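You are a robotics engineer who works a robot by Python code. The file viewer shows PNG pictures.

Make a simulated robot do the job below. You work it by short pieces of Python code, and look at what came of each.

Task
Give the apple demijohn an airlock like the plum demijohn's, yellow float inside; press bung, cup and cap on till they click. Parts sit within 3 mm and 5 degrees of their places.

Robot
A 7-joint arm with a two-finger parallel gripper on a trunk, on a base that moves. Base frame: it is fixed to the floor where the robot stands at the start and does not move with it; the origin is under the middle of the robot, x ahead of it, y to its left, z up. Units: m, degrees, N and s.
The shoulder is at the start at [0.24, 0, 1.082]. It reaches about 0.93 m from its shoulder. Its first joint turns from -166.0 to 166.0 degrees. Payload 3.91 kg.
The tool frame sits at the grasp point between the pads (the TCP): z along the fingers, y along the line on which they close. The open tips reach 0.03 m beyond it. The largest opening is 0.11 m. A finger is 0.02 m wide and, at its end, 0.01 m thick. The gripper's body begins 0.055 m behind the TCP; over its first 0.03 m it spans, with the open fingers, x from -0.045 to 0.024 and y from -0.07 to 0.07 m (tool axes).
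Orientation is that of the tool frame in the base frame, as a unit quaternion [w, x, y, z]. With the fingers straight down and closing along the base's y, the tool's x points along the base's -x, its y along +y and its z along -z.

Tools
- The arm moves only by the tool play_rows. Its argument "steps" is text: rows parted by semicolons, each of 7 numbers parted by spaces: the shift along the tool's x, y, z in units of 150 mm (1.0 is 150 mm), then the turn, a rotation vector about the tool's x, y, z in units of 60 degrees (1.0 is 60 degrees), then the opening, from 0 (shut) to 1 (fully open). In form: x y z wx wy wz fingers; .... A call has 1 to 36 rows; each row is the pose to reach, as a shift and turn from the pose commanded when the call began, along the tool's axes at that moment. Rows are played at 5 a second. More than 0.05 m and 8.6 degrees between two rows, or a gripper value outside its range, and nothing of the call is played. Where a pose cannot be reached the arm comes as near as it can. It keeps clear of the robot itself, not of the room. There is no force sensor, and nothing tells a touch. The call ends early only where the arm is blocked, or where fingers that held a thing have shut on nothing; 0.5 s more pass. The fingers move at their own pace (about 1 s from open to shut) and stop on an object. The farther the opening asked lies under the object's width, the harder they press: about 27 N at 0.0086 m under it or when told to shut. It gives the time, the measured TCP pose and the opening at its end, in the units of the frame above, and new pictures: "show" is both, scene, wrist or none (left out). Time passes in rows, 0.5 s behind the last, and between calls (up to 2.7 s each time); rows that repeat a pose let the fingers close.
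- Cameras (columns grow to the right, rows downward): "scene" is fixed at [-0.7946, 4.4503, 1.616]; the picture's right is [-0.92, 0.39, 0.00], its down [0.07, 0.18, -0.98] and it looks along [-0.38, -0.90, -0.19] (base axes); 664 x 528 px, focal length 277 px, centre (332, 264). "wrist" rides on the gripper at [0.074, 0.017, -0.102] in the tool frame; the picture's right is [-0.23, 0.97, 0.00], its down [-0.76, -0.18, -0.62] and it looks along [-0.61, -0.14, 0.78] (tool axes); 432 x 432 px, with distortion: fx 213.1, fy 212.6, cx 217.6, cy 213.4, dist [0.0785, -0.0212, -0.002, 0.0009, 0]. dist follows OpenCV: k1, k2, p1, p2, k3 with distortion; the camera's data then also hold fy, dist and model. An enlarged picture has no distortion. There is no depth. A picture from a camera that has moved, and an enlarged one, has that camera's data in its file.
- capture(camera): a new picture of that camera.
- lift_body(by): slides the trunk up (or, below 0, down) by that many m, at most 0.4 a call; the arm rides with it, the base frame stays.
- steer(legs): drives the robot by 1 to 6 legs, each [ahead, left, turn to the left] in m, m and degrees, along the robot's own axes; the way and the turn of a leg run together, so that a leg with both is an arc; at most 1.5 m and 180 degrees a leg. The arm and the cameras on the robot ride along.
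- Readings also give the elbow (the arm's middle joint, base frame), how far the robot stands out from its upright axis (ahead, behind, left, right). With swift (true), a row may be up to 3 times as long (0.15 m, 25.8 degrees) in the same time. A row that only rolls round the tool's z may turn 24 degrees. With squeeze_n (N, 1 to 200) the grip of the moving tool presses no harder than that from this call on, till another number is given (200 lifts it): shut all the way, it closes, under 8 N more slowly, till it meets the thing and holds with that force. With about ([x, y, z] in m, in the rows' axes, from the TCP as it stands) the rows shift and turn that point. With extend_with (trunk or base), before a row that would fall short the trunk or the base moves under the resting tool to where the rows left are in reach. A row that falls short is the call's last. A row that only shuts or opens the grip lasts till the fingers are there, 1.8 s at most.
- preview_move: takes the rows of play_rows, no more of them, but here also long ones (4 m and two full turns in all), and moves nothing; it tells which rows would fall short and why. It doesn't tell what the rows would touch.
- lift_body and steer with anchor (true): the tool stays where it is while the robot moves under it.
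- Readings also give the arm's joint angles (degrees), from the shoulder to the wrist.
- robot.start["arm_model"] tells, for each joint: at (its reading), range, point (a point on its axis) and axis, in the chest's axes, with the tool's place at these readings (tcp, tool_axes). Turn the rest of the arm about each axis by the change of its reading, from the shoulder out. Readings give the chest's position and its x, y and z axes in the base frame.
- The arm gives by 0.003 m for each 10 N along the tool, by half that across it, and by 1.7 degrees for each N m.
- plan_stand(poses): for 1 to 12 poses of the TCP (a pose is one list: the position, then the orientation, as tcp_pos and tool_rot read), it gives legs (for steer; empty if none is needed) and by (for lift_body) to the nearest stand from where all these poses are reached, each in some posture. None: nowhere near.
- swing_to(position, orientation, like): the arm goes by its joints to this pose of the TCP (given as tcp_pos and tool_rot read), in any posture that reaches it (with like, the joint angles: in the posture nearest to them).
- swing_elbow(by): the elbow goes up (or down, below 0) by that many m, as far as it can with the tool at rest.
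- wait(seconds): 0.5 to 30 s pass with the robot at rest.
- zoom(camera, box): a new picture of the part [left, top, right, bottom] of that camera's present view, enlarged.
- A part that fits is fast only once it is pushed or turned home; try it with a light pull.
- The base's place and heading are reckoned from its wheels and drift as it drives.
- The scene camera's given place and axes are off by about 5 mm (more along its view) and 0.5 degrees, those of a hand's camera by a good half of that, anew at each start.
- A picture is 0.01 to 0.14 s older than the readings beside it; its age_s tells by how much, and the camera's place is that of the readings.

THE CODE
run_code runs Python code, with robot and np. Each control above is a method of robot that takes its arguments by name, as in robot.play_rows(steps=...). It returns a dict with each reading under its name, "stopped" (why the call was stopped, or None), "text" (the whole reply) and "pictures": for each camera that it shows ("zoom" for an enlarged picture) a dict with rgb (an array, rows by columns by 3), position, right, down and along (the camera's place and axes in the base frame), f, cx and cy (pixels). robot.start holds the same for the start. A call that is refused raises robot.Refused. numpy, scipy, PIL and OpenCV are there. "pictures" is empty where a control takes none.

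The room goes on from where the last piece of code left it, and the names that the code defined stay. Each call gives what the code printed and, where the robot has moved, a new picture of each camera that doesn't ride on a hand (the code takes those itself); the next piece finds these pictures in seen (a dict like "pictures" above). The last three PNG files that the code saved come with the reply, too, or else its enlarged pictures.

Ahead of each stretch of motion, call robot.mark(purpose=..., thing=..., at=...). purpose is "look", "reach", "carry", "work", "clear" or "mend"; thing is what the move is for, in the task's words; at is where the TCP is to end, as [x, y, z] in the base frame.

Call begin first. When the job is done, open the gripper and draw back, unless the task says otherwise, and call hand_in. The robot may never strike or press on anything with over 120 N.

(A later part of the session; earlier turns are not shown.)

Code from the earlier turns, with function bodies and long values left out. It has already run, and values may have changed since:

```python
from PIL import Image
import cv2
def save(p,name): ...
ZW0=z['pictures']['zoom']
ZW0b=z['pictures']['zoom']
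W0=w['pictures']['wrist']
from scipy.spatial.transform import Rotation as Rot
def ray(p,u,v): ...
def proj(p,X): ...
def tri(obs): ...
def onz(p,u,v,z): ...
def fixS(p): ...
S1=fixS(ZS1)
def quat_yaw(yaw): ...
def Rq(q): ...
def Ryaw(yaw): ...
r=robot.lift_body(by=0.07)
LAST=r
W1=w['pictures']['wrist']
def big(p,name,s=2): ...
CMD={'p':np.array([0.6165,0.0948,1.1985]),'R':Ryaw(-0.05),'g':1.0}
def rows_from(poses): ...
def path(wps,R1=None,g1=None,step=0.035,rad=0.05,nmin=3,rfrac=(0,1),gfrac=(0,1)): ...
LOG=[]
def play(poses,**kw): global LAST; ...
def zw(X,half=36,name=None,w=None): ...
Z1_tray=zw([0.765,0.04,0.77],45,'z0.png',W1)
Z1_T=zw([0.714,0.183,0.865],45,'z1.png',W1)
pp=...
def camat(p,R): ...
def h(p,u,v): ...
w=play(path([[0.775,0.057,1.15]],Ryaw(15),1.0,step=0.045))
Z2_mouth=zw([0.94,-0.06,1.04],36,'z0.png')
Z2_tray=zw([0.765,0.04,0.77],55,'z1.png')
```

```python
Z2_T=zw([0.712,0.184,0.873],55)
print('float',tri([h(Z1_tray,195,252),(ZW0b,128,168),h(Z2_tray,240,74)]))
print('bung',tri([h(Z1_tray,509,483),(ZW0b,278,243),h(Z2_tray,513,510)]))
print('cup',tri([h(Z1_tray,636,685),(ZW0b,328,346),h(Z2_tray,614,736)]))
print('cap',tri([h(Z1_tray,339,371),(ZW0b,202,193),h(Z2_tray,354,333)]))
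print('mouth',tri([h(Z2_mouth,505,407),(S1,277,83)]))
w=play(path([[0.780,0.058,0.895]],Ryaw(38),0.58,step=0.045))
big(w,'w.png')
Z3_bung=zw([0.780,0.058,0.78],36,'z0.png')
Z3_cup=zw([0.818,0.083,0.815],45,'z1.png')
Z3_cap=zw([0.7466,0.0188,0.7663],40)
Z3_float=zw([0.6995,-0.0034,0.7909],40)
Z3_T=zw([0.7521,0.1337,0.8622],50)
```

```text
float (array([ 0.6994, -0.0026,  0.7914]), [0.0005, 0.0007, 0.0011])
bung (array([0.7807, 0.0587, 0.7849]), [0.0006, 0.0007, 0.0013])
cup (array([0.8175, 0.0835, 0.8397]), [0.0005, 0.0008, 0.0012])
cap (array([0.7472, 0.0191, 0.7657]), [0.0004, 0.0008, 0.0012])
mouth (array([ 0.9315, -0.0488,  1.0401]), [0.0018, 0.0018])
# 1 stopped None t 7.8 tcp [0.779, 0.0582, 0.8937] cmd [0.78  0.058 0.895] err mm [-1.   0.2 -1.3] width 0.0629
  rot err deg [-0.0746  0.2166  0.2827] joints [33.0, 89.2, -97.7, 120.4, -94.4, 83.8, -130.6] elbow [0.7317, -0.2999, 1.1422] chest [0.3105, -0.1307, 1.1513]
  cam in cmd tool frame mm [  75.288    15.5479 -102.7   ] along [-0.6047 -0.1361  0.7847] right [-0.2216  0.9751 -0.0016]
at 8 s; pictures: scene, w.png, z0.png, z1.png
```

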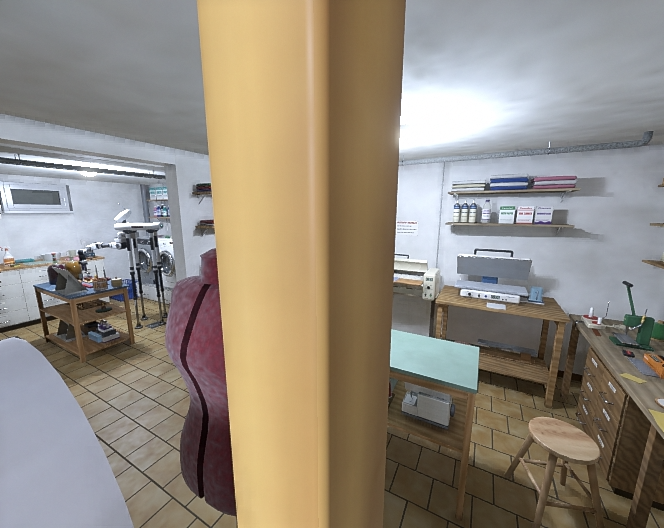

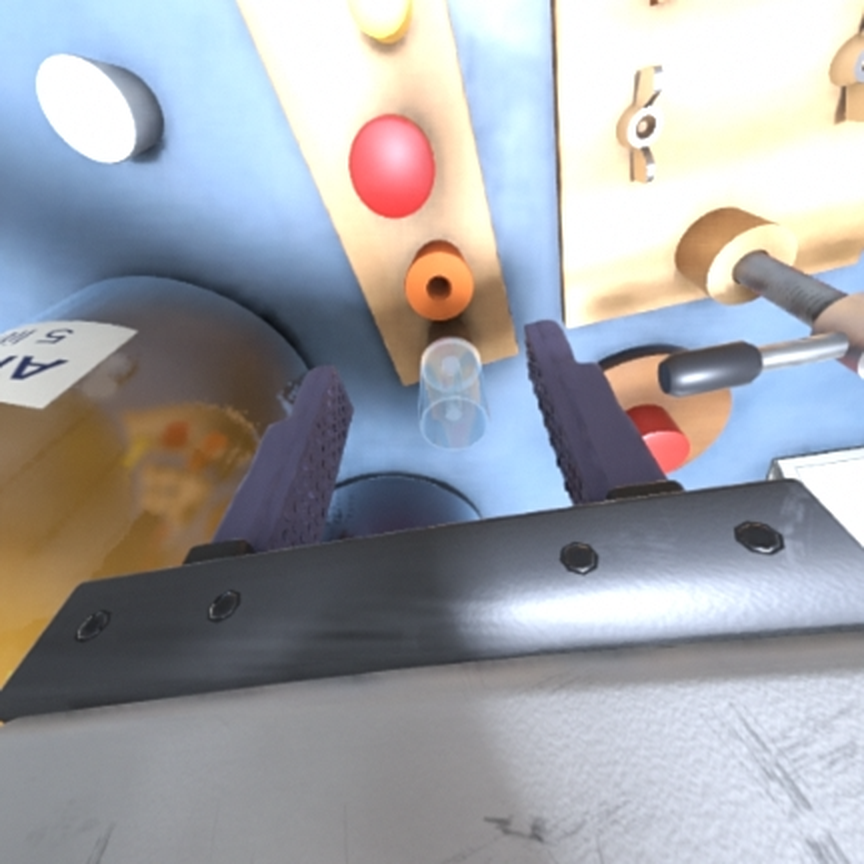

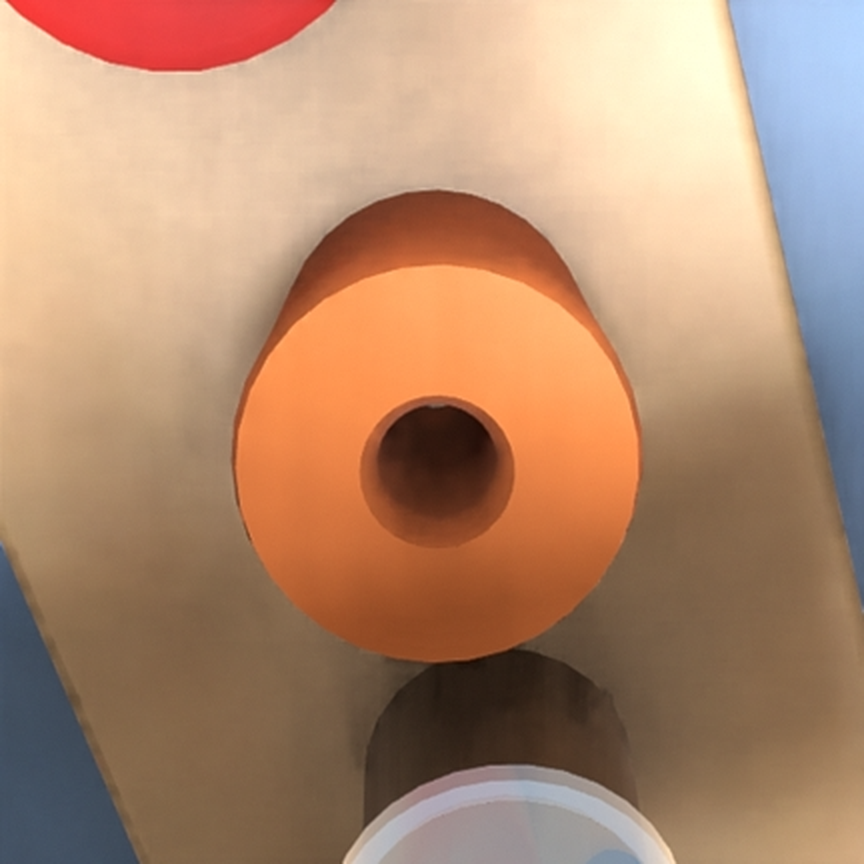

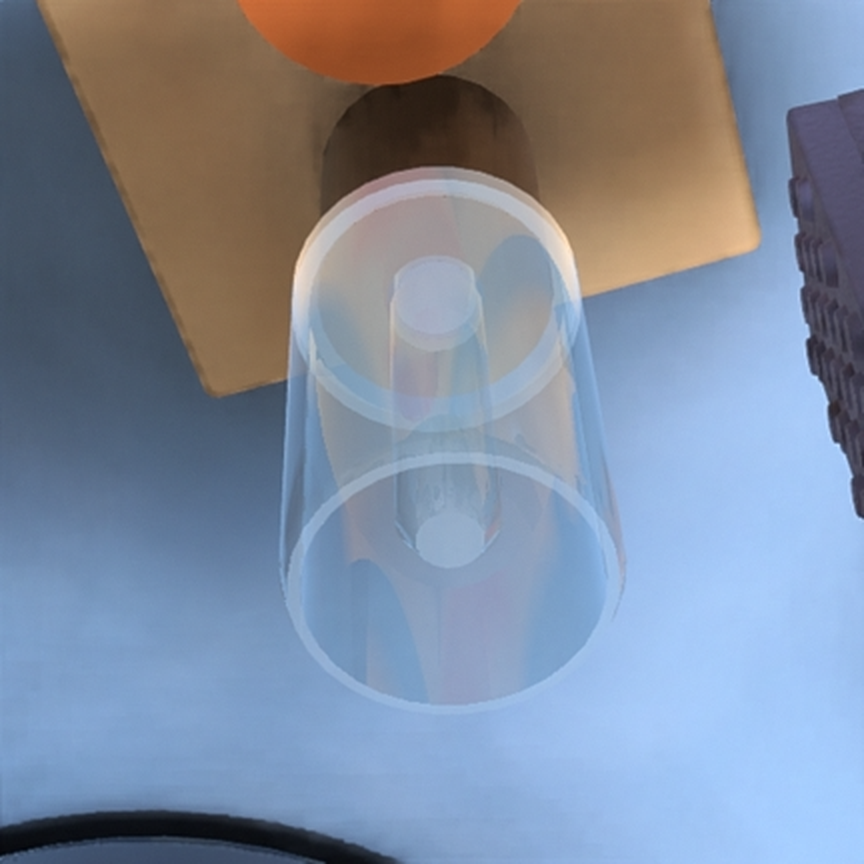

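```python
for r,w in [(robot.start,W0)]+[(l['r'],l['w']) for l in LOG]:
    R=Rq(r['tool_rot']);print(R.inv().apply(w['position']-np.array(r['tcp_pos']))*1000,R.inv().apply(w['along']),R.inv().apply(w['right']))
def tool2w(x): return CMD['p']+CMD['R'].apply(x)
Z3_fl=zw(tool2w([0,-0.035,0.018]),36,'z0.png')
Z3_fr=zw(tool2w([0,0.035,0.018]),36,'z1.png')
for Z,s,n in[(Z3_fl,-1,'z0.png'),(Z3_fr,1,'z1.png')]:
    im=cv2.resize(Z['rgb'],None,fx=2,fy=2,interpolation=cv2.INTER_CUBIC)
    for x in(-0.01,0.01):
        for y in(0.0315,0.0415):
            q=proj(Z,tool2w([x,s*y,0.03]))[0]*2+.5;print(s,x,y,q);cv2.circle(im,(int(round(q[0])),int(round(q[1]))),3,(255,0,0),-1)
    Image.fromarray(im).save(n)
print('bung',tri([h(Z1_tray,509,483),(ZW0b,278,243),h(Z2_tray,513,510),h(Z3_bung,437,472)]))
print('cup',tri([h(Z1_tray,636,685),(ZW0b,328,346),h(Z2_tray,614,736),h(Z3_cup,452,587)]))
for i in range(3):
    c=robot.capture(camera='wrist')['pictures']['wrist'];print(c['position'],c['along'])
big(Z3_T,'z2.png')
```

```text
[  74.6   15.5 -102.3] [-0.6077 -0.143   0.7812] [-0.2269  0.9739  0.0016]
[  75.646    17.4593 -102.8147] [-0.6063 -0.1441  0.7821] [-0.2304  0.9731  0.0006]
[  74.9416   15.2789 -103.6977] [-0.607  -0.1401  0.7822] [-0.2264  0.974  -0.0012]
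-1 -0.01 0.0315 [569.5    441.6307]
-1 -0.01 0.0415 [420.2205 470.1856]
-1 0.01 0.0315 [459.1429 169.0601]
-1 0.01 0.0415 [298.9297 202.3474]
1 -0.01 0.0315 [346.3128 488.5128]
1 -0.01 0.0415 [516.5468 455.9497]
1 0.01 0.0315 [314.7137 181.3915]
1 0.01 0.0415 [499.3378 143.0322]
bung (array([0.7808, 0.0589, 0.7852]), [0.0008, 0.001, 0.0011, 0.0009])
cup (array([0.8173, 0.0837, 0.8406]), [0.0007, 0.0012, 0.001, 0.001])
[0.7111 0.0239 0.9977] [ 0.5603  0.265  -0.7847]
[0.7111 0.0239 0.9977] [ 0.5603  0.265  -0.7847]
[0.7111 0.0239 0.9977] [ 0.5603  0.265  -0.7847]
at 8 s; pictures: z0.png, z1.png, z2.png
```

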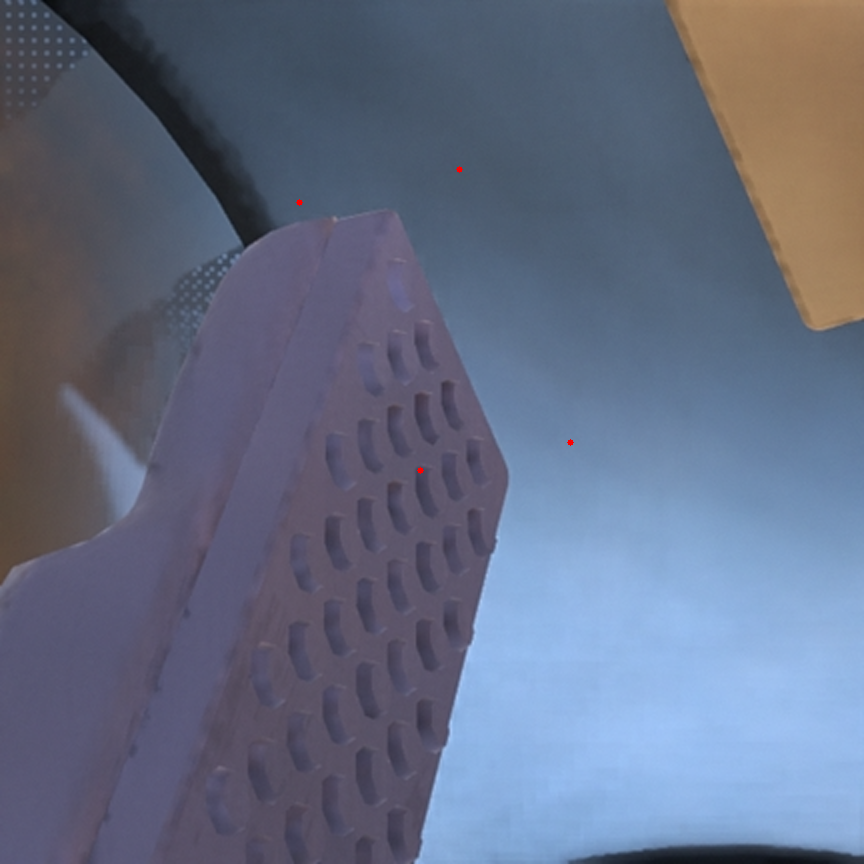

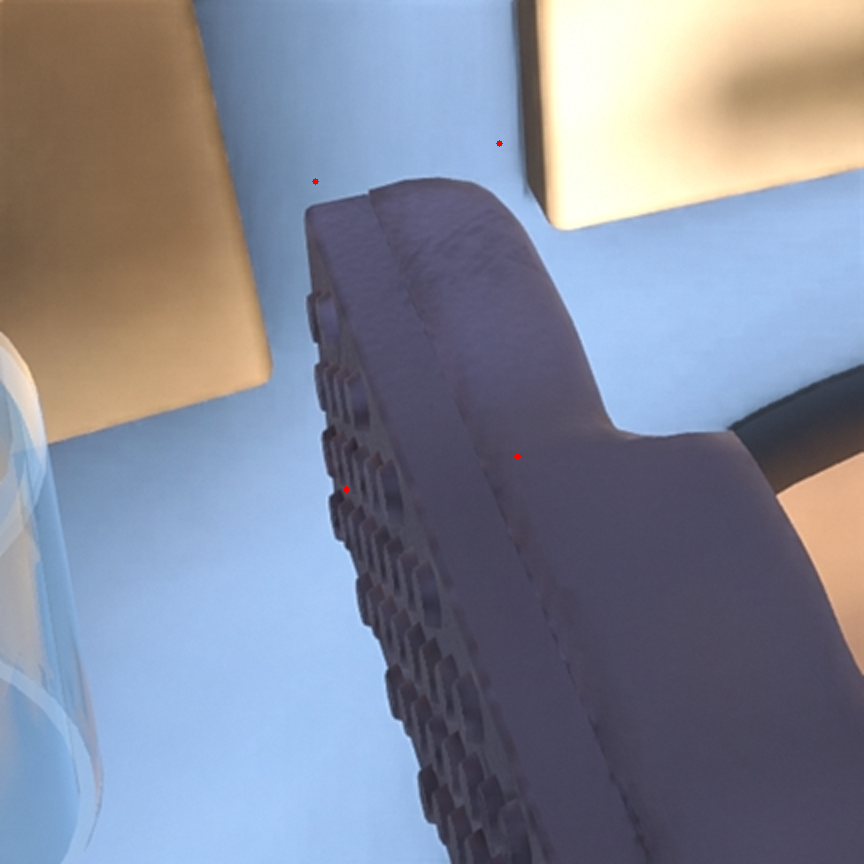

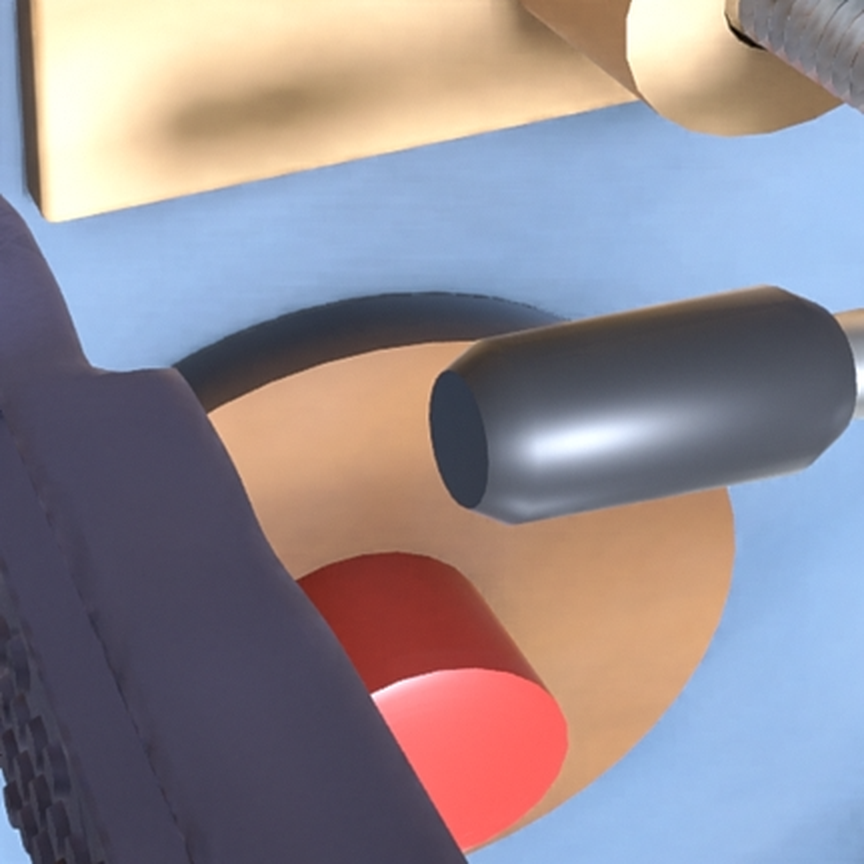

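```python
from scipy.optimize import least_squares
from scipy.ndimage import map_coordinates,gaussian_filter
def circ(c,r,n=72,a0=0,a1=360):
    a=np.radians(np.linspace(a0,a1,n,endpoint=False));return np.array(c)+r*np.stack([np.cos(a),np.sin(a),0*a],1)
def fitc(P):
    P=np.array(P);A=np.c_[2*P[:,:2],np.ones(len(P))];s=np.linalg.lstsq(A,(P[:,:2]**2).sum(1),rcond=None)[0]
    x0=[s[0],s[1],np.sqrt(s[2]+s[0]**2+s[1]**2)]
    f=lambda x:(np.linalg.norm(P[:,:2]-x[:2],axis=1)-x[2])*1000
    s=least_squares(f,x0,loss='cauchy',f_scale=0.1,x_scale=1e-3)
    return np.array([s.x[0],s.x[1],P[0,2]]),s.x[2],np.median(np.abs(f(s.x)))
def refine(p,c,r,wins=(0.002,0.001,0.0005),a0=0,a1=360):
    img=gaussian_filter(p['rgb'].astype(float),(0.8,0.8,0));c=np.array(c,float)
    for win in wins:
        rs=np.linspace(r-win,r+win,41);P=[]
        for a in np.radians(np.linspace(a0,a1,90,endpoint=False)):
            X=c+rs[:,None]*np.array([np.cos(a),np.sin(a),0]);uv=proj(p,X)
            if uv.min()<1 or uv.max()>430:continue
            v=np.stack([map_coordinates(img[...,k],[uv[:,1],uv[:,0]],order=3,prefilter=False) for k in range(3)],1)
            g=np.linalg.norm(np.gradient(v,axis=0),axis=1);k=np.argmax(g)
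            if 0<k<40:P.append(X[k])
        c,r,e=fitc(P)
    return c,r,e,len(P)
def fitpts(p,pts,z): return fitc([onz(*h(p,u,v),z) for u,v in pts])
def draw(p,circs,name=None,s=2):
    im=cv2.resize(p['rgb'],None,fx=s,fy=s,interpolation=cv2.INTER_CUBIC)
    cols=[(0,255,0),(255,0,255),(0,0,255),(255,255,0),(0,255,255),(255,0,0)]
    for i,(c,r) in enumerate(circs):
        for q in (proj(p,circ(c,r,48))+.5)*s-.5:cv2.circle(im,(int(round(q[0])),int(round(q[1]))),1,cols[i%6],-1)
    if name:Image.fromarray(im).save(name)
    return im
init={'bung':(0.785,0.018,[(ZW0b,278,243),h(Z1_tray,509,483),h(Z2_tray,513,510),h(Z3_bung,437,472)]),
 'cap':(0.766,0.0205,[(ZW0b,202,193),h(Z1_tray,339,371),h(Z2_tray,354,333),(Z3_cap,*proj(Z3_cap,[0.7472,0.0191,0.766])[0])]),
 'float':(0.791,0.011,[(ZW0b,128,168),h(Z1_tray,195,252),h(Z2_tray,240,74)]),
 'cup':(0.840,0.018,[(ZW0b,328,346),h(Z1_tray,636,685),h(Z2_tray,614,736),h(Z3_cup,452,587)])}
OBS=[];ims=[]
for nm,(z,r0,L) in init.items():
    for i,(p,u,v) in enumerate(L):
        c,r,e,n=refine(p,onz(p,u,v,z),r0);print(nm,i,c,round(r*1000,2),round(e,3),n)
        OBS.append((nm,i,p,c,r));ims.append(draw(p,[(c,r)],s=1))
ims.append(ims[0]*0)
Image.fromarray(np.vstack([np.hstack(ims[i*4:i*4+4]) for i in range(4)])).save('z0.png')
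```

```text
bung 0 [0.78  0.058 0.785] 17.06 0.066 73
bung 1 [0.7802 0.0583 0.785 ] 16.93 0.06 78
bung 2 [0.7813 0.0595 0.785 ] 17.12 0.08 87
bung 3 [0.7816 0.0595 0.785 ] 16.87 0.024 90
cap 0 [0.747  0.0181 0.766 ] 19.87 0.063 86
cap 1 [0.7472 0.0185 0.766 ] 19.82 0.028 88
cap 2 [0.748  0.0202 0.766 ] 19.93 0.036 75
cap 3 [0.7487 0.0198 0.766 ] 19.82 0.025 90
float 0 [ 0.6999 -0.0044  0.791 ] 10.62 0.05 85
float 1 [ 0.6996 -0.0035  0.791 ] 10.43 0.024 90
float 2 [ 0.7001 -0.0019  0.791 ] 10.54 0.025 89
cup 0 [0.816  0.0831 0.84  ] 17.0 0.14 44
cup 1 [0.8169 0.0839 0.84  ] 16.24 0.08 47
cup 2 [0.8183 0.0848 0.84  ] 16.25 0.042 90
cup 3 [0.8189 0.0847 0.84  ] 16.21 0.036 86
at 8 s; pictures: z0.png
```

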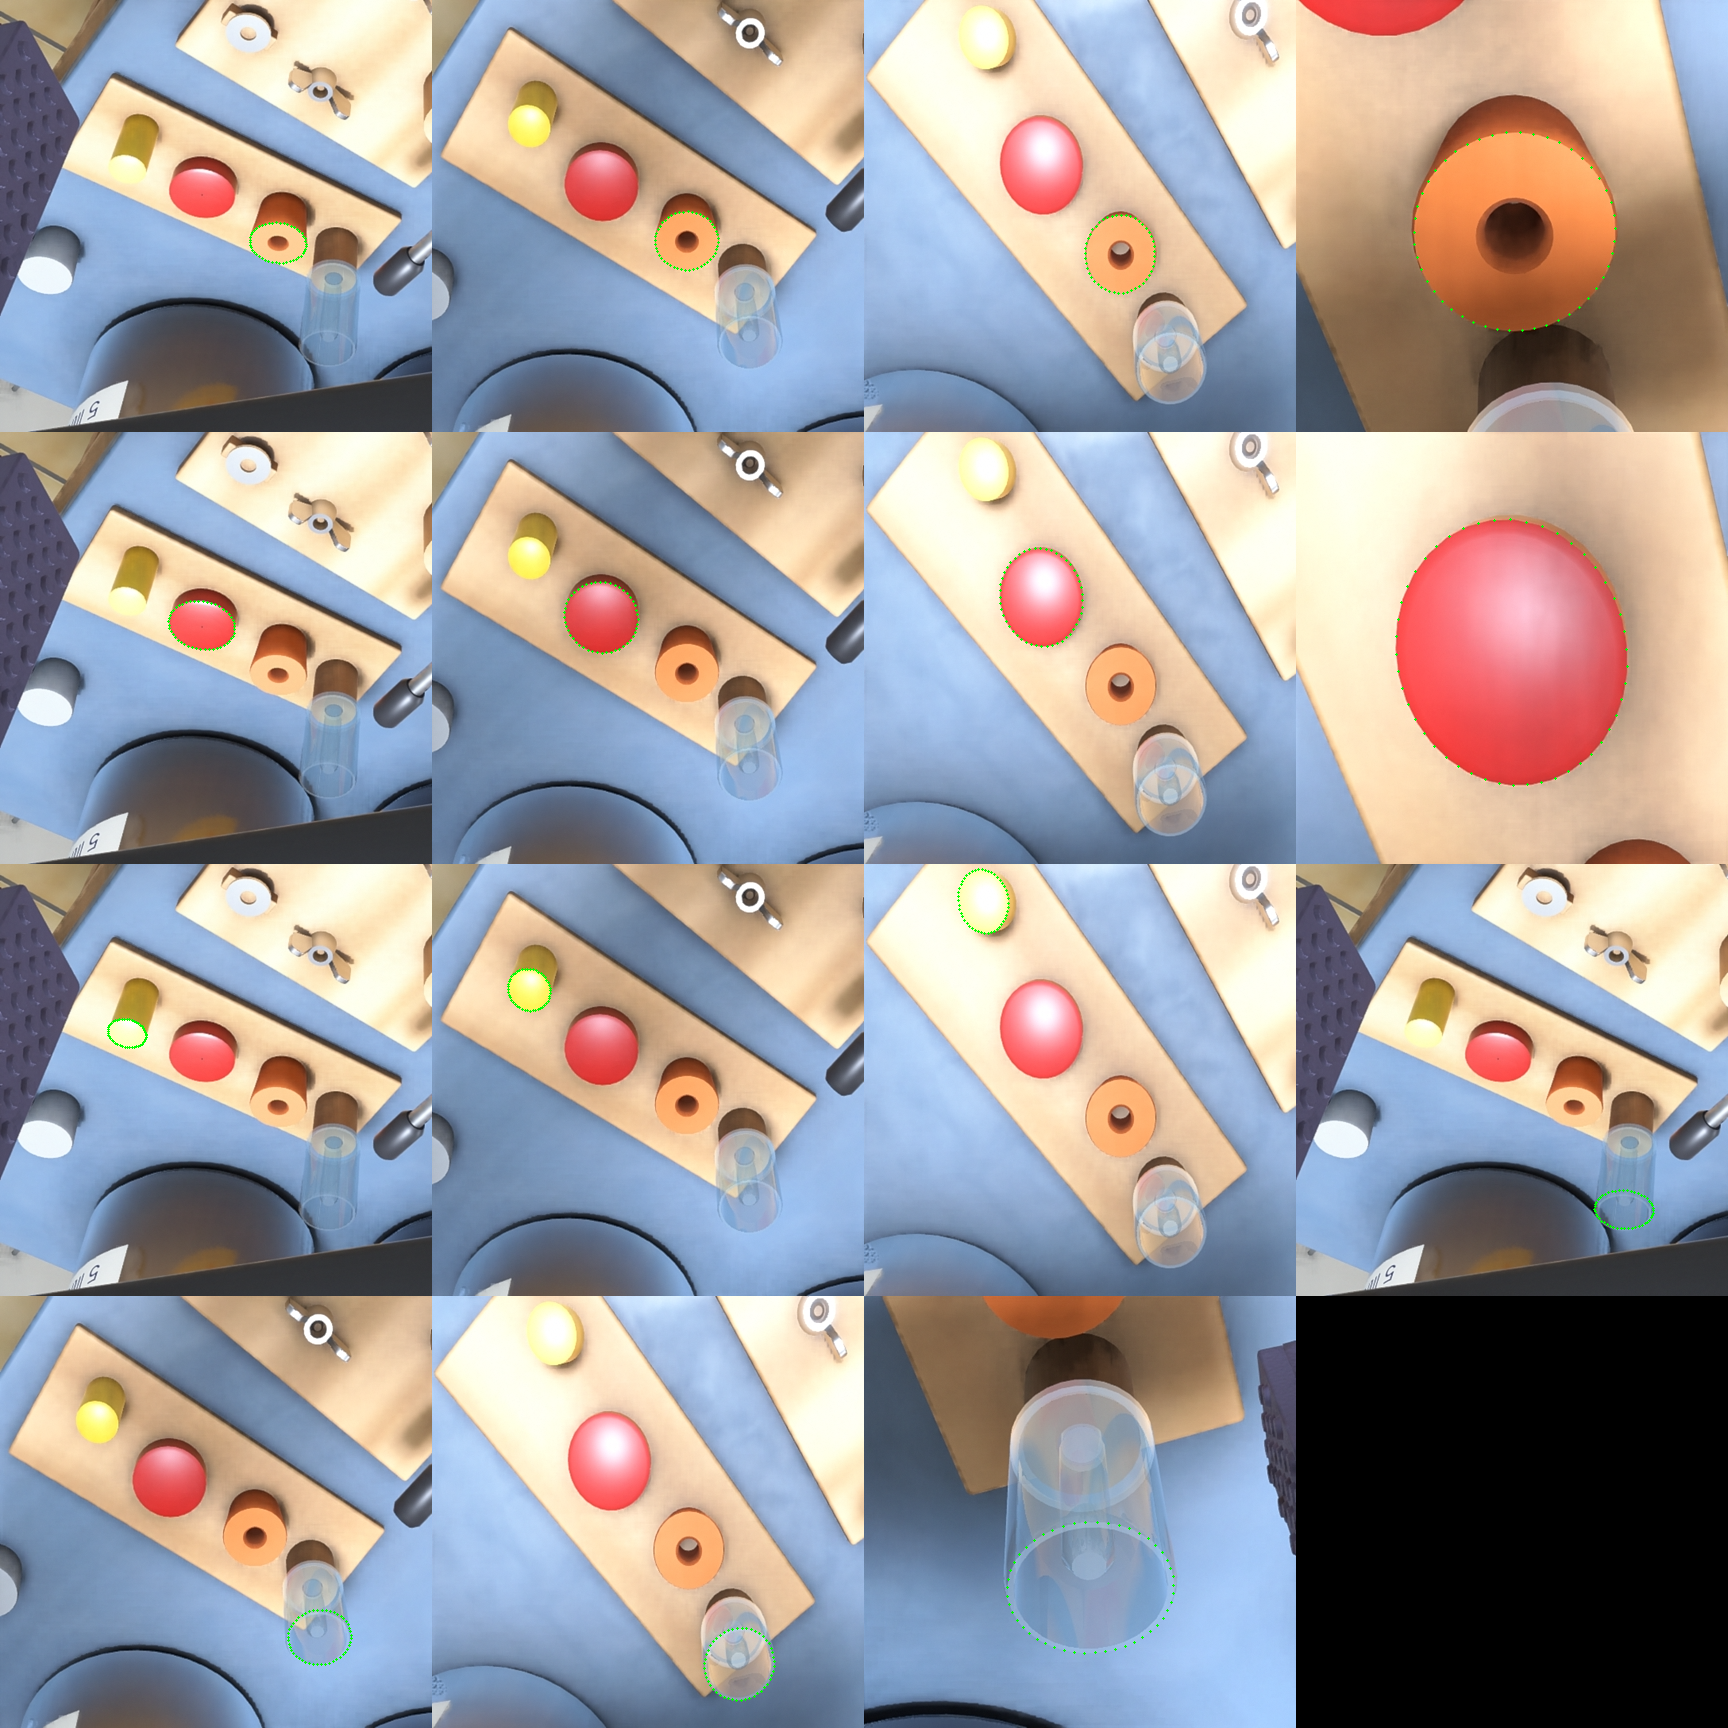

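```python
def Mc(p): 
    M=np.stack([p['right'],p['down'],p['along']],1);U,_,Vt=np.linalg.svd(M);return U@Vt
def camray(p,u,v): return Mc(p).T@ray(p,u,v)[1]
FING=[(camray(*h(Z3_fl,396,207)),0.01,-1,0.0629),(camray(*h(Z3_fl,511,478)),-0.01,-1,0.0629),(camray(*h(Z3_fr,304,206)),0.01,1,0.0629)]
Rn=Rot.from_matrix(Ryaw(0).inv().as_matrix()@Mc(W0))
tn=np.array([0.0743,0.0163,-0.1023])
for d,x,s,wd in FING:
    dd=Rn.apply(d);print(x,s,(tn+dd*(0.03-tn[2])/dd[2])*1000)
views=[W0,W1,LOG[0]['w'],LOG[1]['w']]
names=list(init)
def bundle(OBS,views,names,X0,sp=0.0004,sr=0.08,loose=(0,)):
    nv=len(views);nn=len(names)
    ob=[]
    for nm,i,p,c,r in OBS:
        v=Mc(p).T@(c-p['position']);D=np.linalg.norm(v);ob.append((names.index(nm),i,v/D,r/D))
    Ms=[Mc(v) for v in views]
    def f(x):
        dt=x[:3];dR=Rot.from_rotvec(x[3:6]).as_matrix();gap=x[6];V=x[7:7+6*nv].reshape(nv,6);F=x[7+6*nv:].reshape(nn,4)
        res=list(dt/0.003)+list(x[3:6]/np.radians(0.3))+[(gap-0.0007)/0.0005]
        for i in range(nv):
            k=4 if i in loose else 1
            res+=list(V[i,:3]/sp/np.array([k,k,1]))+list(V[i,3:]/np.radians(sr)/np.array([1,1,k]))
        for j,i,d,rr in ob:
            M=Rot.from_rotvec(V[i,3:]).as_matrix()@Ms[i];o=views[i]['position']+V[i,:3]+M@dt
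            v=(M@dR).T@(F[j,:3]-o);D=np.linalg.norm(v)
            res+=list((v/D-d)/0.0004)
            if rr>0:res.append((F[j,3]/D-rr)/0.0002)
        res+=list((F[:,3]-X0[:,3])/0.01)
        for d,xx,s,wd in FING:
            v=dR.T@(Rn.inv().apply(np.array([xx,s*(wd/2+gap),0.03])-tn)-dt)
            res+=list((v/np.linalg.norm(v)-d)/0.003)
        return np.array(res)
    x0=np.r_[np.zeros(7+6*nv),X0.ravel()]
    s=least_squares(f,x0,x_scale=1e-3,loss='soft_l1',f_scale=2)
    sd=np.sqrt(np.diag(np.linalg.inv(s.jac.T@s.jac)))
    print('cost',s.cost,'dt tool mm',Rn.apply(s.x[:3])*1000,'sd',sd[:3]*1000,'dR deg',np.degrees(s.x[3:6]),np.degrees(sd[3:6]),'gap',s.x[6])
    V=s.x[7:7+6*nv].reshape(nv,6);print(np.c_[V[:,:3]*1000,np.degrees(V[:,3:])].round(2))
    F=s.x[7+6*nv:].reshape(nn,4)
    for j,nm in enumerate(names):print(nm,F[j],(sd[7+6*nv:].reshape(nn,4)[j]*1000).round(2))
    return s.x[:3],s.x[3:6],dict(zip(names,F)),V
OBS=[o for o in OBS if not(o[0]=='cup' and o[1]==0)]
X0=np.array([np.r_[[o for o in OBS if o[0]==n][-1][3],[o for o in OBS if o[0]==n][-1][4]] for n in names])
DT,DR,FE,VV=bundle(OBS,views,names,X0)
def fx(p,V=None):
    q=dict(p);M=Mc(p);o=np.array(p['position'])
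    if V is not None:M=Rot.from_rotvec(V[3:]).as_matrix()@M;o=o+V[:3]
    q['position']=o+M@DT;M=M@Rot.from_rotvec(DR).as_matrix()
    q['right'],q['down'],q['along']=M.T;return q
print('tray corner',tri([h(fx(Z1_tray,VV[1]),769,466),h(fx(Z2_tray,VV[2]),765,610),h(fx(Z3_cup,VV[3]),760,246),(fx(ZW0b,VV[0]),402,218)]))
print('Tend',tri([h(fx(Z1_T,VV[1]),226,636),h(fx(Z3_T,VV[3]),459,439)]))
```

```text
0.01 -1 [  7.0064 -36.2926  30.    ]
-0.01 -1 [-13.389  -36.4816  30.    ]
0.01 1 [ 7.0312 30.5634 30.    ]
cost 9.193823573324625 dt tool mm [0.861  2.3795 3.8116] sd [0.5059 0.4697 1.8068] dR deg [ 0.0386  0.0128 -0.1342] [0.1107 0.1515 0.2061] gap 0.0009561338453923945
[[ 0.34  0.06 -0.09  0.01  0.02  0.01]
 [ 0.08  0.01  0.14  0.04 -0.04 -0.04]
 [ 0.02 -0.08 -0.01 -0.06 -0.    0.04]
 [-0.12  0.07 -0.05 -0.   -0.    0.01]]
bung [0.7795 0.0608 0.7804 0.017 ] [1.02 0.73 1.81 0.07]
cap [0.7465 0.0209 0.7617 0.0199] [1.04 0.79 1.86 0.08]
float [ 0.6985 -0.0009  0.7882  0.0105] [1.08 0.81 1.9  0.07]
cup [0.8167 0.0862 0.8357 0.0163] [0.99 0.66 1.69 0.06]
tray corner (array([0.8072, 0.1312, 0.7466]), [0.0003, 0.0001, 0.0003, 0.0002])
Tend (array([0.7496, 0.1358, 0.8598]), [0.0008, 0.0008])
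at 8 s; pictures: none, as the robot has not moved
```

```python
def crop(p,u,v,hw=20,s=10):
    a=np.pad(p['rgb'],((40,40),(40,40),(0,0)),mode='edge')[v-hw+40:v+hw+40,u-hw+40:u+hw+40]
    return cv2.resize(a,None,fx=s,fy=s,interpolation=cv2.INTER_CUBIC)
Image.fromarray(np.vstack([np.hstack([crop(Z1_T,355,294),crop(ZW0b,22,20),crop(ZW0b,80,122)]),np.hstack([crop(Z3_fl,198,103),crop(Z3_fl,255,239),crop(Z3_fr,152,103)])])).save('z0.png')
FING+= [(camray(*h(Z1_T,710,586)),0.01,1,0.110),(camray(ZW0b,23,19),0.01,-1,0.110),(camray(ZW0b,80,122),-0.01,-1,0.110)]
for d,x,s,wd in FING:
    dd=Rn.apply(d);print(x,s,wd,(tn+dd*(0.03-tn[2])/dd[2])*1000)
DT,DR,FE,VV=bundle(OBS,views,names,X0)
```

```text
0.01 -1 0.0629 [  7.0064 -36.2926  30.    ]
-0.01 -1 0.0629 [-13.389  -36.4816  30.    ]
0.01 1 0.0629 [ 7.0312 30.5634 30.    ]
0.01 1 0.11 [ 7.1996 55.0393 30.    ]
0.01 -1 0.11 [  7.0896 -61.0857  30.    ]
-0.01 -1 0.11 [-13.178  -61.1193  30.    ]
cost 9.790076107001568 dt tool mm [0.3756 2.2093 4.584 ] sd [0.4423 0.3885 1.2494] dR deg [ 0.049   0.043  -0.1076] [0.1094 0.14   0.1681] gap 0.000891183567515904
[[ 0.36  0.06 -0.08  0.01  0.01  0.02]
 [ 0.07  0.02  0.14  0.04 -0.03 -0.04]
 [ 0.02 -0.09 -0.01 -0.06  0.    0.04]
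 [-0.11  0.06 -0.04 -0.   -0.    0.01]]
bung [0.7799 0.061  0.7797 0.017 ] [0.84 0.65 1.46 0.07]
cap [0.7468 0.0212 0.761  0.0199] [0.85 0.69 1.51 0.08]
float [ 0.6989 -0.0006  0.7874  0.0105] [0.87 0.71 1.54 0.07]
cup [0.8171 0.0864 0.835  0.0162] [0.81 0.59 1.3  0.06]
at 8 s; pictures: z0.png
```

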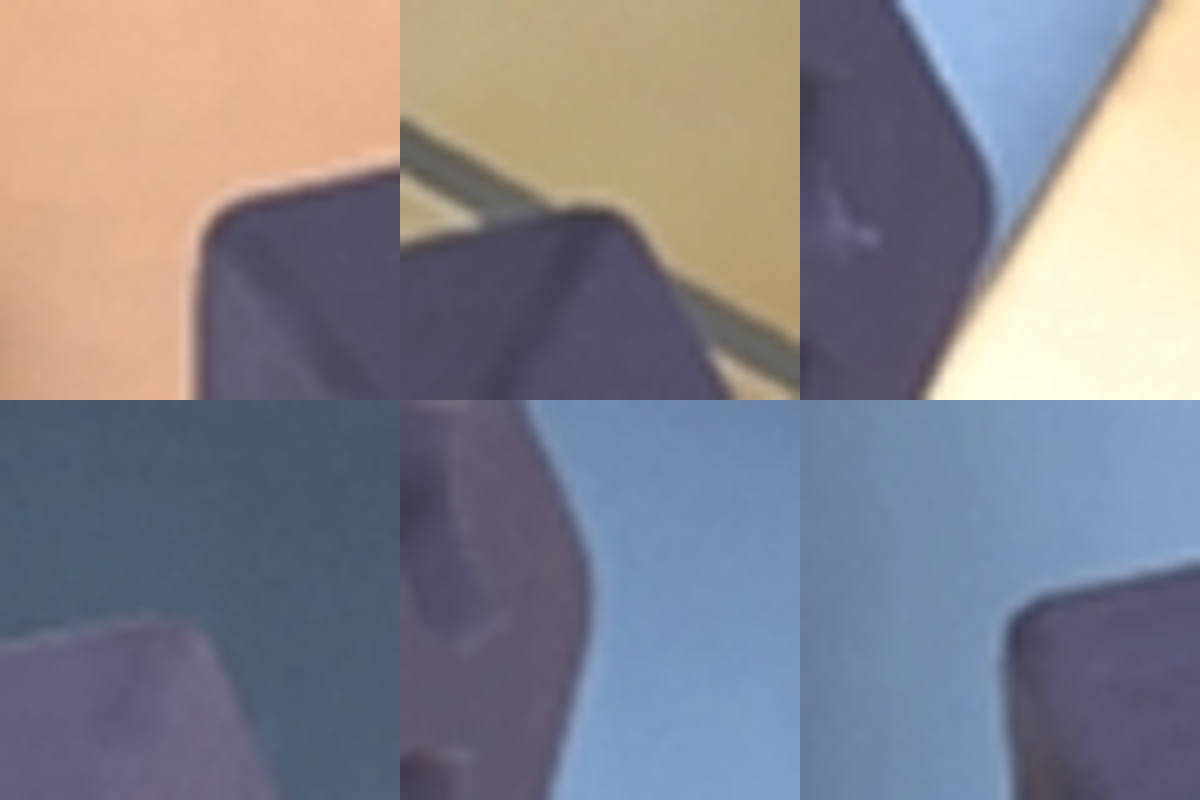

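```python
tc=tri([h(fx(Z1_tray,VV[1]),769,466),h(fx(Z2_tray,VV[2]),765,610),h(fx(Z3_cup,VV[3]),760,246),(fx(ZW0b,VV[0]),402,218)]);print(tc)
def axis_z(p,u,v,c,r,near=True):
    o,d=ray(p,u,v);a=d[:2]@d[:2];b=2*d[:2]@(o[:2]-c[:2]);cc=((o[:2]-c[:2])**2).sum()-r*r
    t=(-b+(-1 if near else 1)*np.sqrt(max(b*b-4*a*cc,0)))/2/a;return (o+d*t)[2]
b=FE['bung']
for z in(0.745,0.747,0.749,0.751):
    print(z,np.linalg.norm(onz(*h(fx(Z3_bung,VV[3]),437,190),z)[:2]-b[:2]),np.linalg.norm(onz(*h(fx(Z1_tray,VV[1]),511,387),z)[:2]-b[:2]),np.linalg.norm(onz(fx(ZW0b,VV[0]),286,192,z)[:2]-b[:2]))
print('cap bottom',axis_z(*h(fx(Z1_tray,VV[1]),342,285),FE['cap'],0.02),axis_z(fx(ZW0b,VV[0]),209,157,FE['cap'],0.02))
print('float bottom',axis_z(*h(fx(Z1_tray,VV[1]),217,163),FE['float'],0.0105),axis_z(fx(ZW0b,VV[0]),146,114,FE['float'],0.0105))
print('cup bottom',axis_z(*h(fx(Z3_cup,VV[3]),433,166),FE['cup'],0.017))
print('tube top',axis_z(*h(fx(Z3_cup,VV[3]),449,541),FE['cup'],0.0))
print('hole',refine(fx(Z3_bung,VV[3]),b[:3],0.0064,(0.0008,0.0004)))
z=robot.zoom(camera='scene',box=[46,248,64,266]);P=z['pictures']['zoom']
acc=P['rgb'].astype(float)
a=P['rgb'][190:390,240:400]
Image.fromarray(cv2.resize(a,None,fx=5,fy=5,interpolation=cv2.INTER_CUBIC)).save('z0.png')
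print(P['f'],(np.array([1.03,0.11,1.08])-P['position'])@P['along'])
a=ZS4['rgb'][180:330,170:490]
Image.fromarray(cv2.resize(a,None,fx=4,fy=4,interpolation=cv2.INTER_CUBIC)).save('z1.png')
```

```text
(array([0.8076, 0.1314, 0.7459]), [0.0003, 0.0001, 0.0003, 0.0002])
0.745 0.013458806379070489 0.012294007592276552 0.010605938883356926
0.747 0.01398731945552266 0.01312791537968743 0.012419621506751365
0.749 0.014515882230788533 0.013962001272059536 0.014233444815572541
0.751 0.015044489466616915 0.014796235149295045 0.01604736110513071
cap bottom 0.7504002630020513 0.749601336820878
float bottom 0.7504451907944668 0.7489084992904865
cup bottom 0.7782398386831104
tube top 0.8271643550943615
hole (array([0.7799, 0.0611, 0.7797]), np.float64(0.006513035961198302), np.float64(0.009847596312467614), 90)
4435.9 3.32747598
at 8 s; pictures: z0.png, z1.png
```

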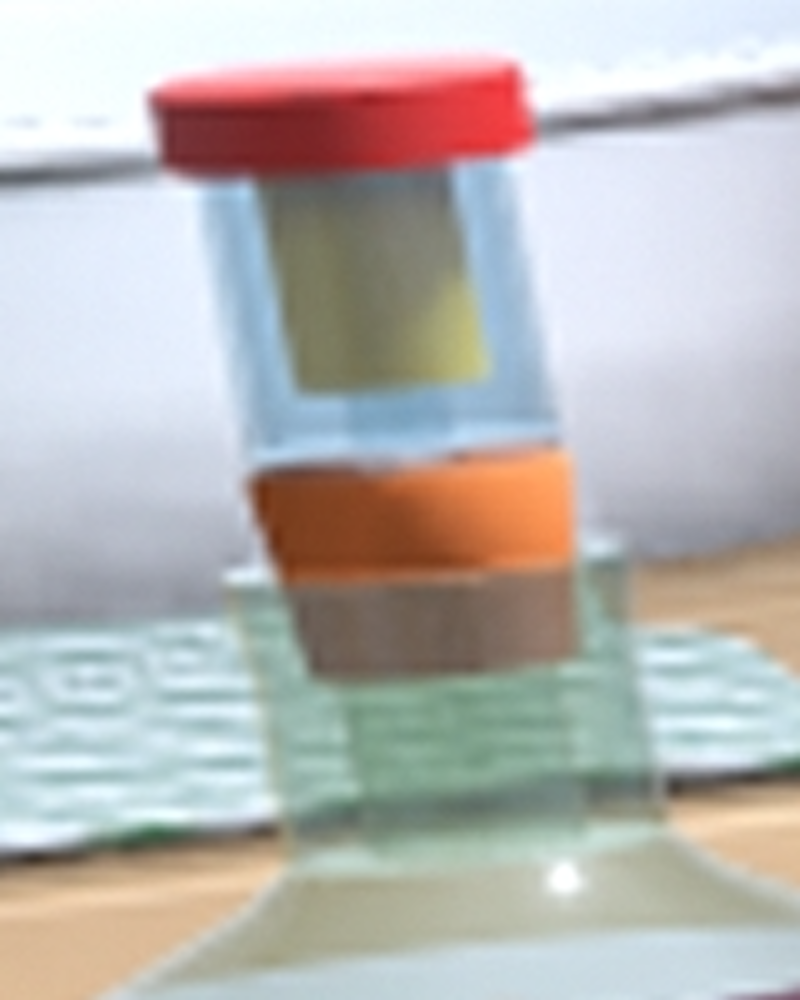

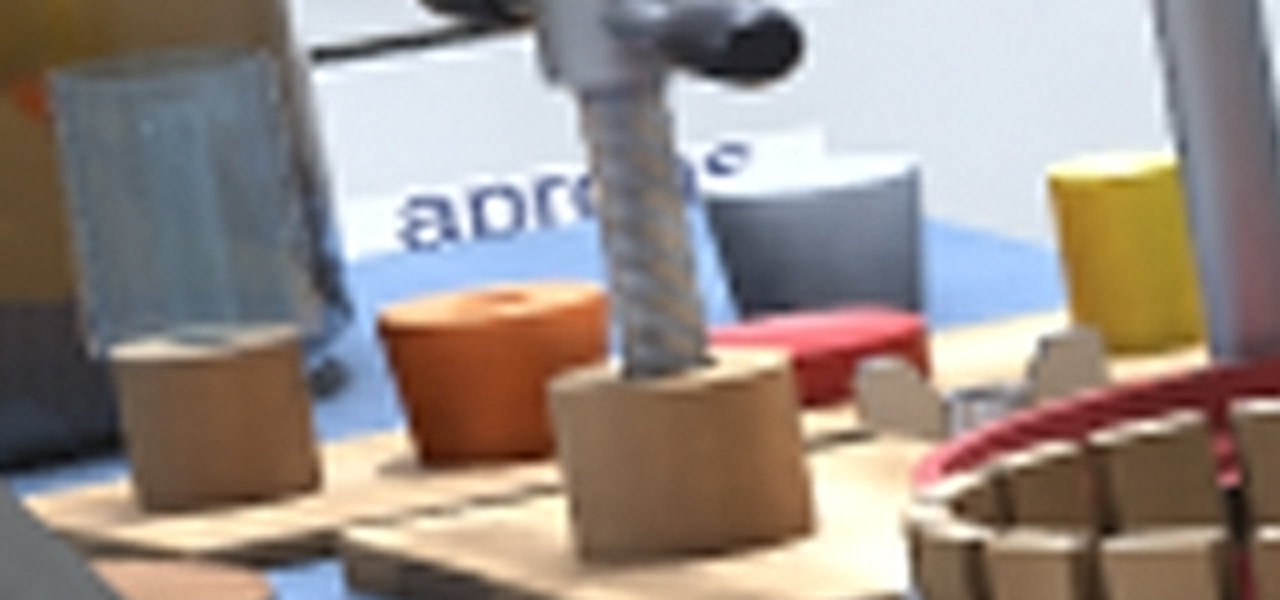

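```python
w=fx(LOG[1]['w'])
def w2tool(X): return CMD['R'].inv().apply(np.array(X)-CMD['p'])
for uv in[(797,479),(80,583)]:
    print(w2tool(onz(*h(w,*uv),CMD['p'][2]+0.055))*1000)
print('handle end',w2tool([0.7496,0.1358,0.86])*1000,'cup',w2tool(FE['cup'][:3])*1000,'bung',w2tool(FE['bung'][:3])*1000)
print('mouth',tri([h(fx(Z2_mouth,VV[2]),505,407),(S1,277,83)]))
print('demijohn',w2tool([0.933,-0.05,0.9])*1000)
z=robot.zoom(camera='scene',box=[58,232,118,288]);save(z['pictures']['zoom'],'z0.png')
```

```text
[ 22.8121  56.3121 -55.    ]
[ 22.7031 -56.3241 -55.    ]
handle end [-23.9429  80.0233  35.    ] cup [-46.719   -0.4146  60.014 ] bung [ -1.8164   2.4425 115.2901]
mouth (array([ 0.9288, -0.0449,  1.0395]), [0.0001, 0.0001])
demijohn [ -54.0742 -179.3014   -5.    ]
at 8 s; pictures: z0.png
```

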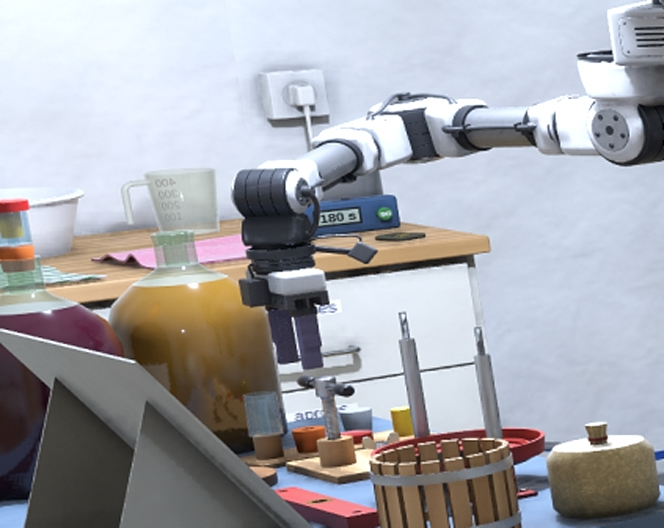

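```python
def est(w):
    R=Rot.from_matrix(Mc(w))*Rn.inv();return w['position']-R.apply(tn),R
def play(poses,**kw):
    global LAST
    r=robot.play_rows(steps=rows_from(poses),show='wrist',**kw)
    CMD['p'],CMD['R'],CMD['g']=np.array(poses[-1][0]),poses[-1][1],poses[-1][2]
    LAST=r;w=r['pictures']['wrist']
    LOG.append(dict(cmd=dict(CMD),r=r,w=w));p,R=est(w)
    print('#',len(LOG)-1,'stopped',r['stopped'],'t',r['time'],'cmd',CMD['p'],'width',r['width'])
    print('  reading err mm',((np.array(r['tcp_pos'])-CMD['p'])*1000).round(2),'deg',np.degrees((Rq(r['tool_rot'])*CMD['R'].inv()).as_rotvec()).round(2))
    print('  cam-based err mm',((p-CMD['p'])*1000).round(2),'deg',np.degrees((R*CMD['R'].inv()).as_rotvec()).round(2),'tcp',p)
    print('  joints',r['joint angles'],'elbow',r['elbow'],'chest',r['chest position'])
    if r['stopped']:print(r['text'])
    return w
def intool(w,X):
    p,R=est(w);return R.inv().apply(np.array(X)-p)*1000
for l in LOG:
    p,R=est(l['w']);print((p-l['cmd']['p'])*1000,np.degrees((R*l['cmd']['R'].inv()).as_rotvec()))
robot.mark(purpose='reach',thing='bung',at=[0.780,0.061,0.798])
w=play(path([[0.7799,0.061,0.84],[0.7799,0.061,0.7978]],None,0.44,step=0.03))
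Z4_bung=zw(FE['bung'][:3],50,'z0.png');Z4_cup=zw(FE['cup'][:3]-[0,0,0.03],50,'z1.png');Z4_cap=zw(FE['cap'][:3],50)
c,r,e,n=refine(fx(Z4_bung),FE['bung'][:3],0.017);print(c,r,e,n,intool(w,c))
```

```text
[-0.1446 -0.4093  0.2025] [-0.0589  0.0709  0.0832]
[-1.1681 -0.7739 -0.0289] [0.0285 0.3744 0.3161]
# 2 stopped None t 9.2 cmd [0.7799 0.061  0.7978] width 0.05
  reading err mm [0.1 0.2 0.3] deg [-0.11  0.33  0.17]
  cam-based err mm [-0.25  0.45 -0.9 ] deg [-0.1   0.46  0.2 ] tcp [0.7796 0.0615 0.7969]
  joints [31.0, 81.9, -108.2, 115.5, -105.2, 77.5, -130.9] elbow [0.7314, -0.2844, 1.0945] chest [0.3106, -0.1307, 1.1518]
[0.7797 0.0615 0.7797] 0.016726949247134342 0.025226067568075855 88 [-0.2235 -0.0233 17.1847]
at 9 s; pictures: scene, z0.png, z1.png
```

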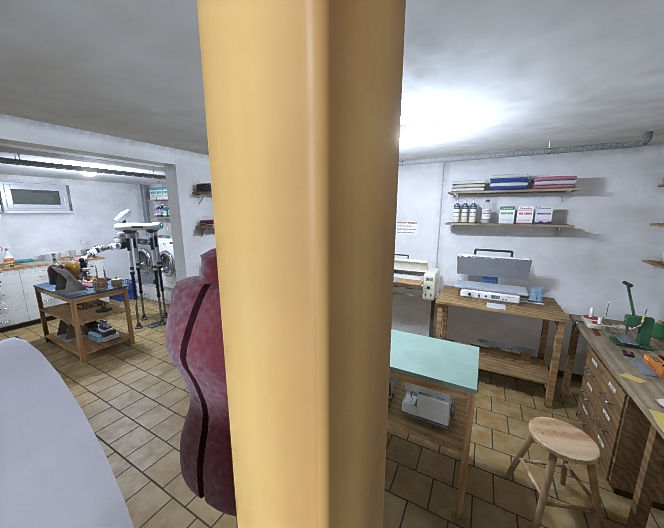

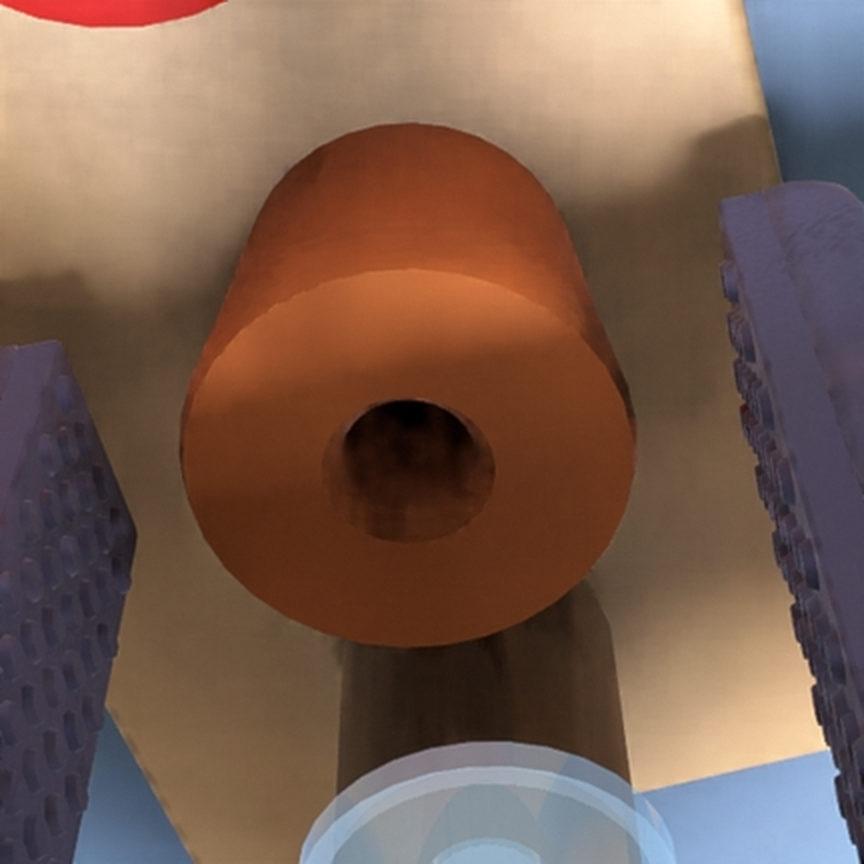

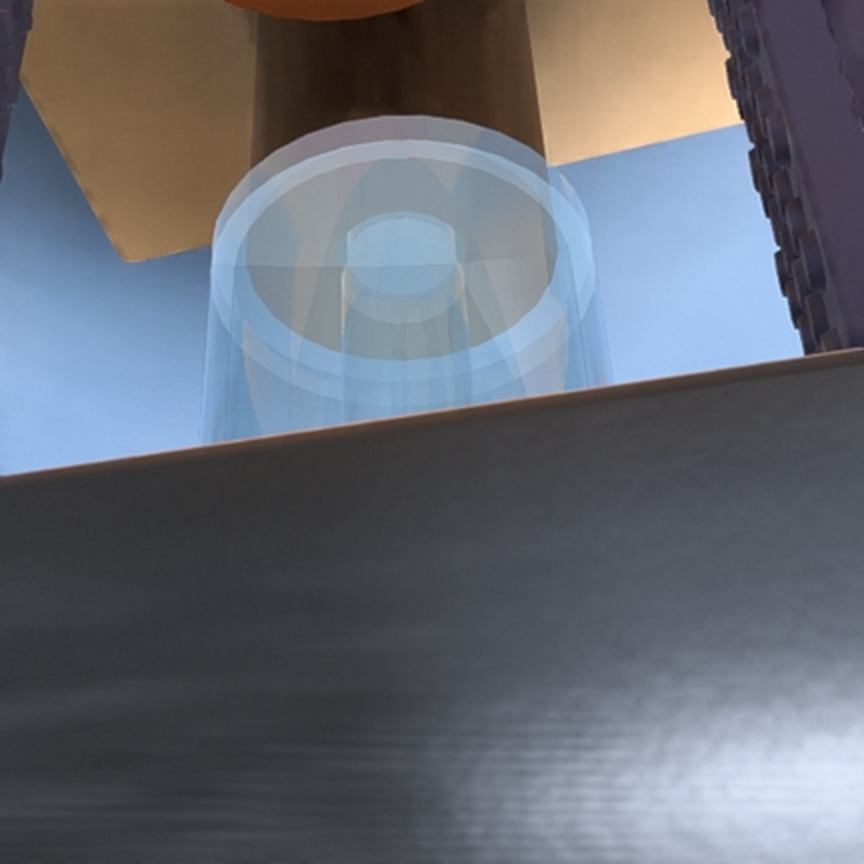

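```python
def addobs(nm,i,p,c0,r0,**kw):
    q=fx(p);c,r,e,n=refine(q,c0,r0,**kw)
    cr=p['position']+Mc(p)@(Mc(q).T@(c-q['position']))
    print('obs',nm,i,c,round(r*1000,2),round(e,3),n)
    return (nm,i,p,cr,r)
views.append(w)
OBS.append(addobs('bung',4,Z4_bung,FE['bung'][:3],0.017))
OBS.append(addobs('cap',4,Z4_cap,FE['cap'][:3],0.02))
FING+=[(camray(*h(Z4_bung,57,338)),0.01,-1,0.050),(camray(*h(Z4_bung,138,529)),-0.01,-1,0.050),(camray(*h(Z4_bung,719,199)),0.01,1,0.050)]
DT,DR,FE,VV=bundle(OBS,views,names,X0)
print(intool(w,FE['bung'][:3]))
def hold(g=None,n=1): return [(CMD['p'].copy(),CMD['R'],CMD['g'] if g is None else g)]*n
if abs(intool(w,FE['bung'][:3])[0])<2.5:
    w=play(hold(0.0))
    Z5=zw(FE['bung'][:3],50,'z0.png')
    c,r,e,n=refine(fx(Z5),FE['bung'][:3],0.017);print(c,r,e,n,intool(w,c))
```

```text
obs bung 4 [0.7797 0.0615 0.7797] 16.73 0.025 88
obs cap 4 [0.747  0.0221 0.761 ] 19.68 0.024 90
cost 13.969834848179868 dt tool mm [0.733  2.0805 4.0553] sd [0.367  0.3321 1.1904] dR deg [ 0.0202  0.11   -0.0728] [0.0891 0.1238 0.1552] gap 0.0010815716074634384
[[-0.26  0.34 -0.1   0.02  0.04  0.03]
 [ 0.01  0.03  0.15  0.05 -0.01 -0.04]
 [ 0.08 -0.08  0.01 -0.05 -0.02  0.03]
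 [ 0.1   0.3  -0.44  0.02 -0.02  0.02]
 [-0.17 -0.27  0.36 -0.01 -0.   -0.01]]
bung [0.7803 0.0615 0.779  0.017 ] [0.68 0.46 1.21 0.06]
cap [0.7471 0.0215 0.7602 0.0199] [0.7  0.48 1.27 0.07]
float [ 0.699  -0.0004  0.7867  0.0105] [0.74 0.53 1.36 0.07]
cup [0.8174 0.0869 0.8348 0.0163] [0.69 0.46 1.2  0.05]
[-0.7142 -0.4076 17.9302]
# 3 stopped None t 10.2 cmd [0.7799 0.061  0.7978] width 0.0334
  reading err mm [0.1 0.3 0.5] deg [-0.11  0.33  0.17]
  cam-based err mm [-0.2   0.48 -0.66] deg [-0.09  0.43  0.21] tcp [0.7797 0.0615 0.7971]
  joints [31.1, 81.9, -108.2, 115.5, -105.2, 77.5, -130.9] elbow [0.7314, -0.2844, 1.0945] chest [0.3105, -0.1306, 1.1517]
[0.7801 0.0621 0.779 ] 0.016942319173330486 0.027111728506465024 86 [-0.7846  0.1775 18.1768]
at 10 s; pictures: scene, z0.png
```

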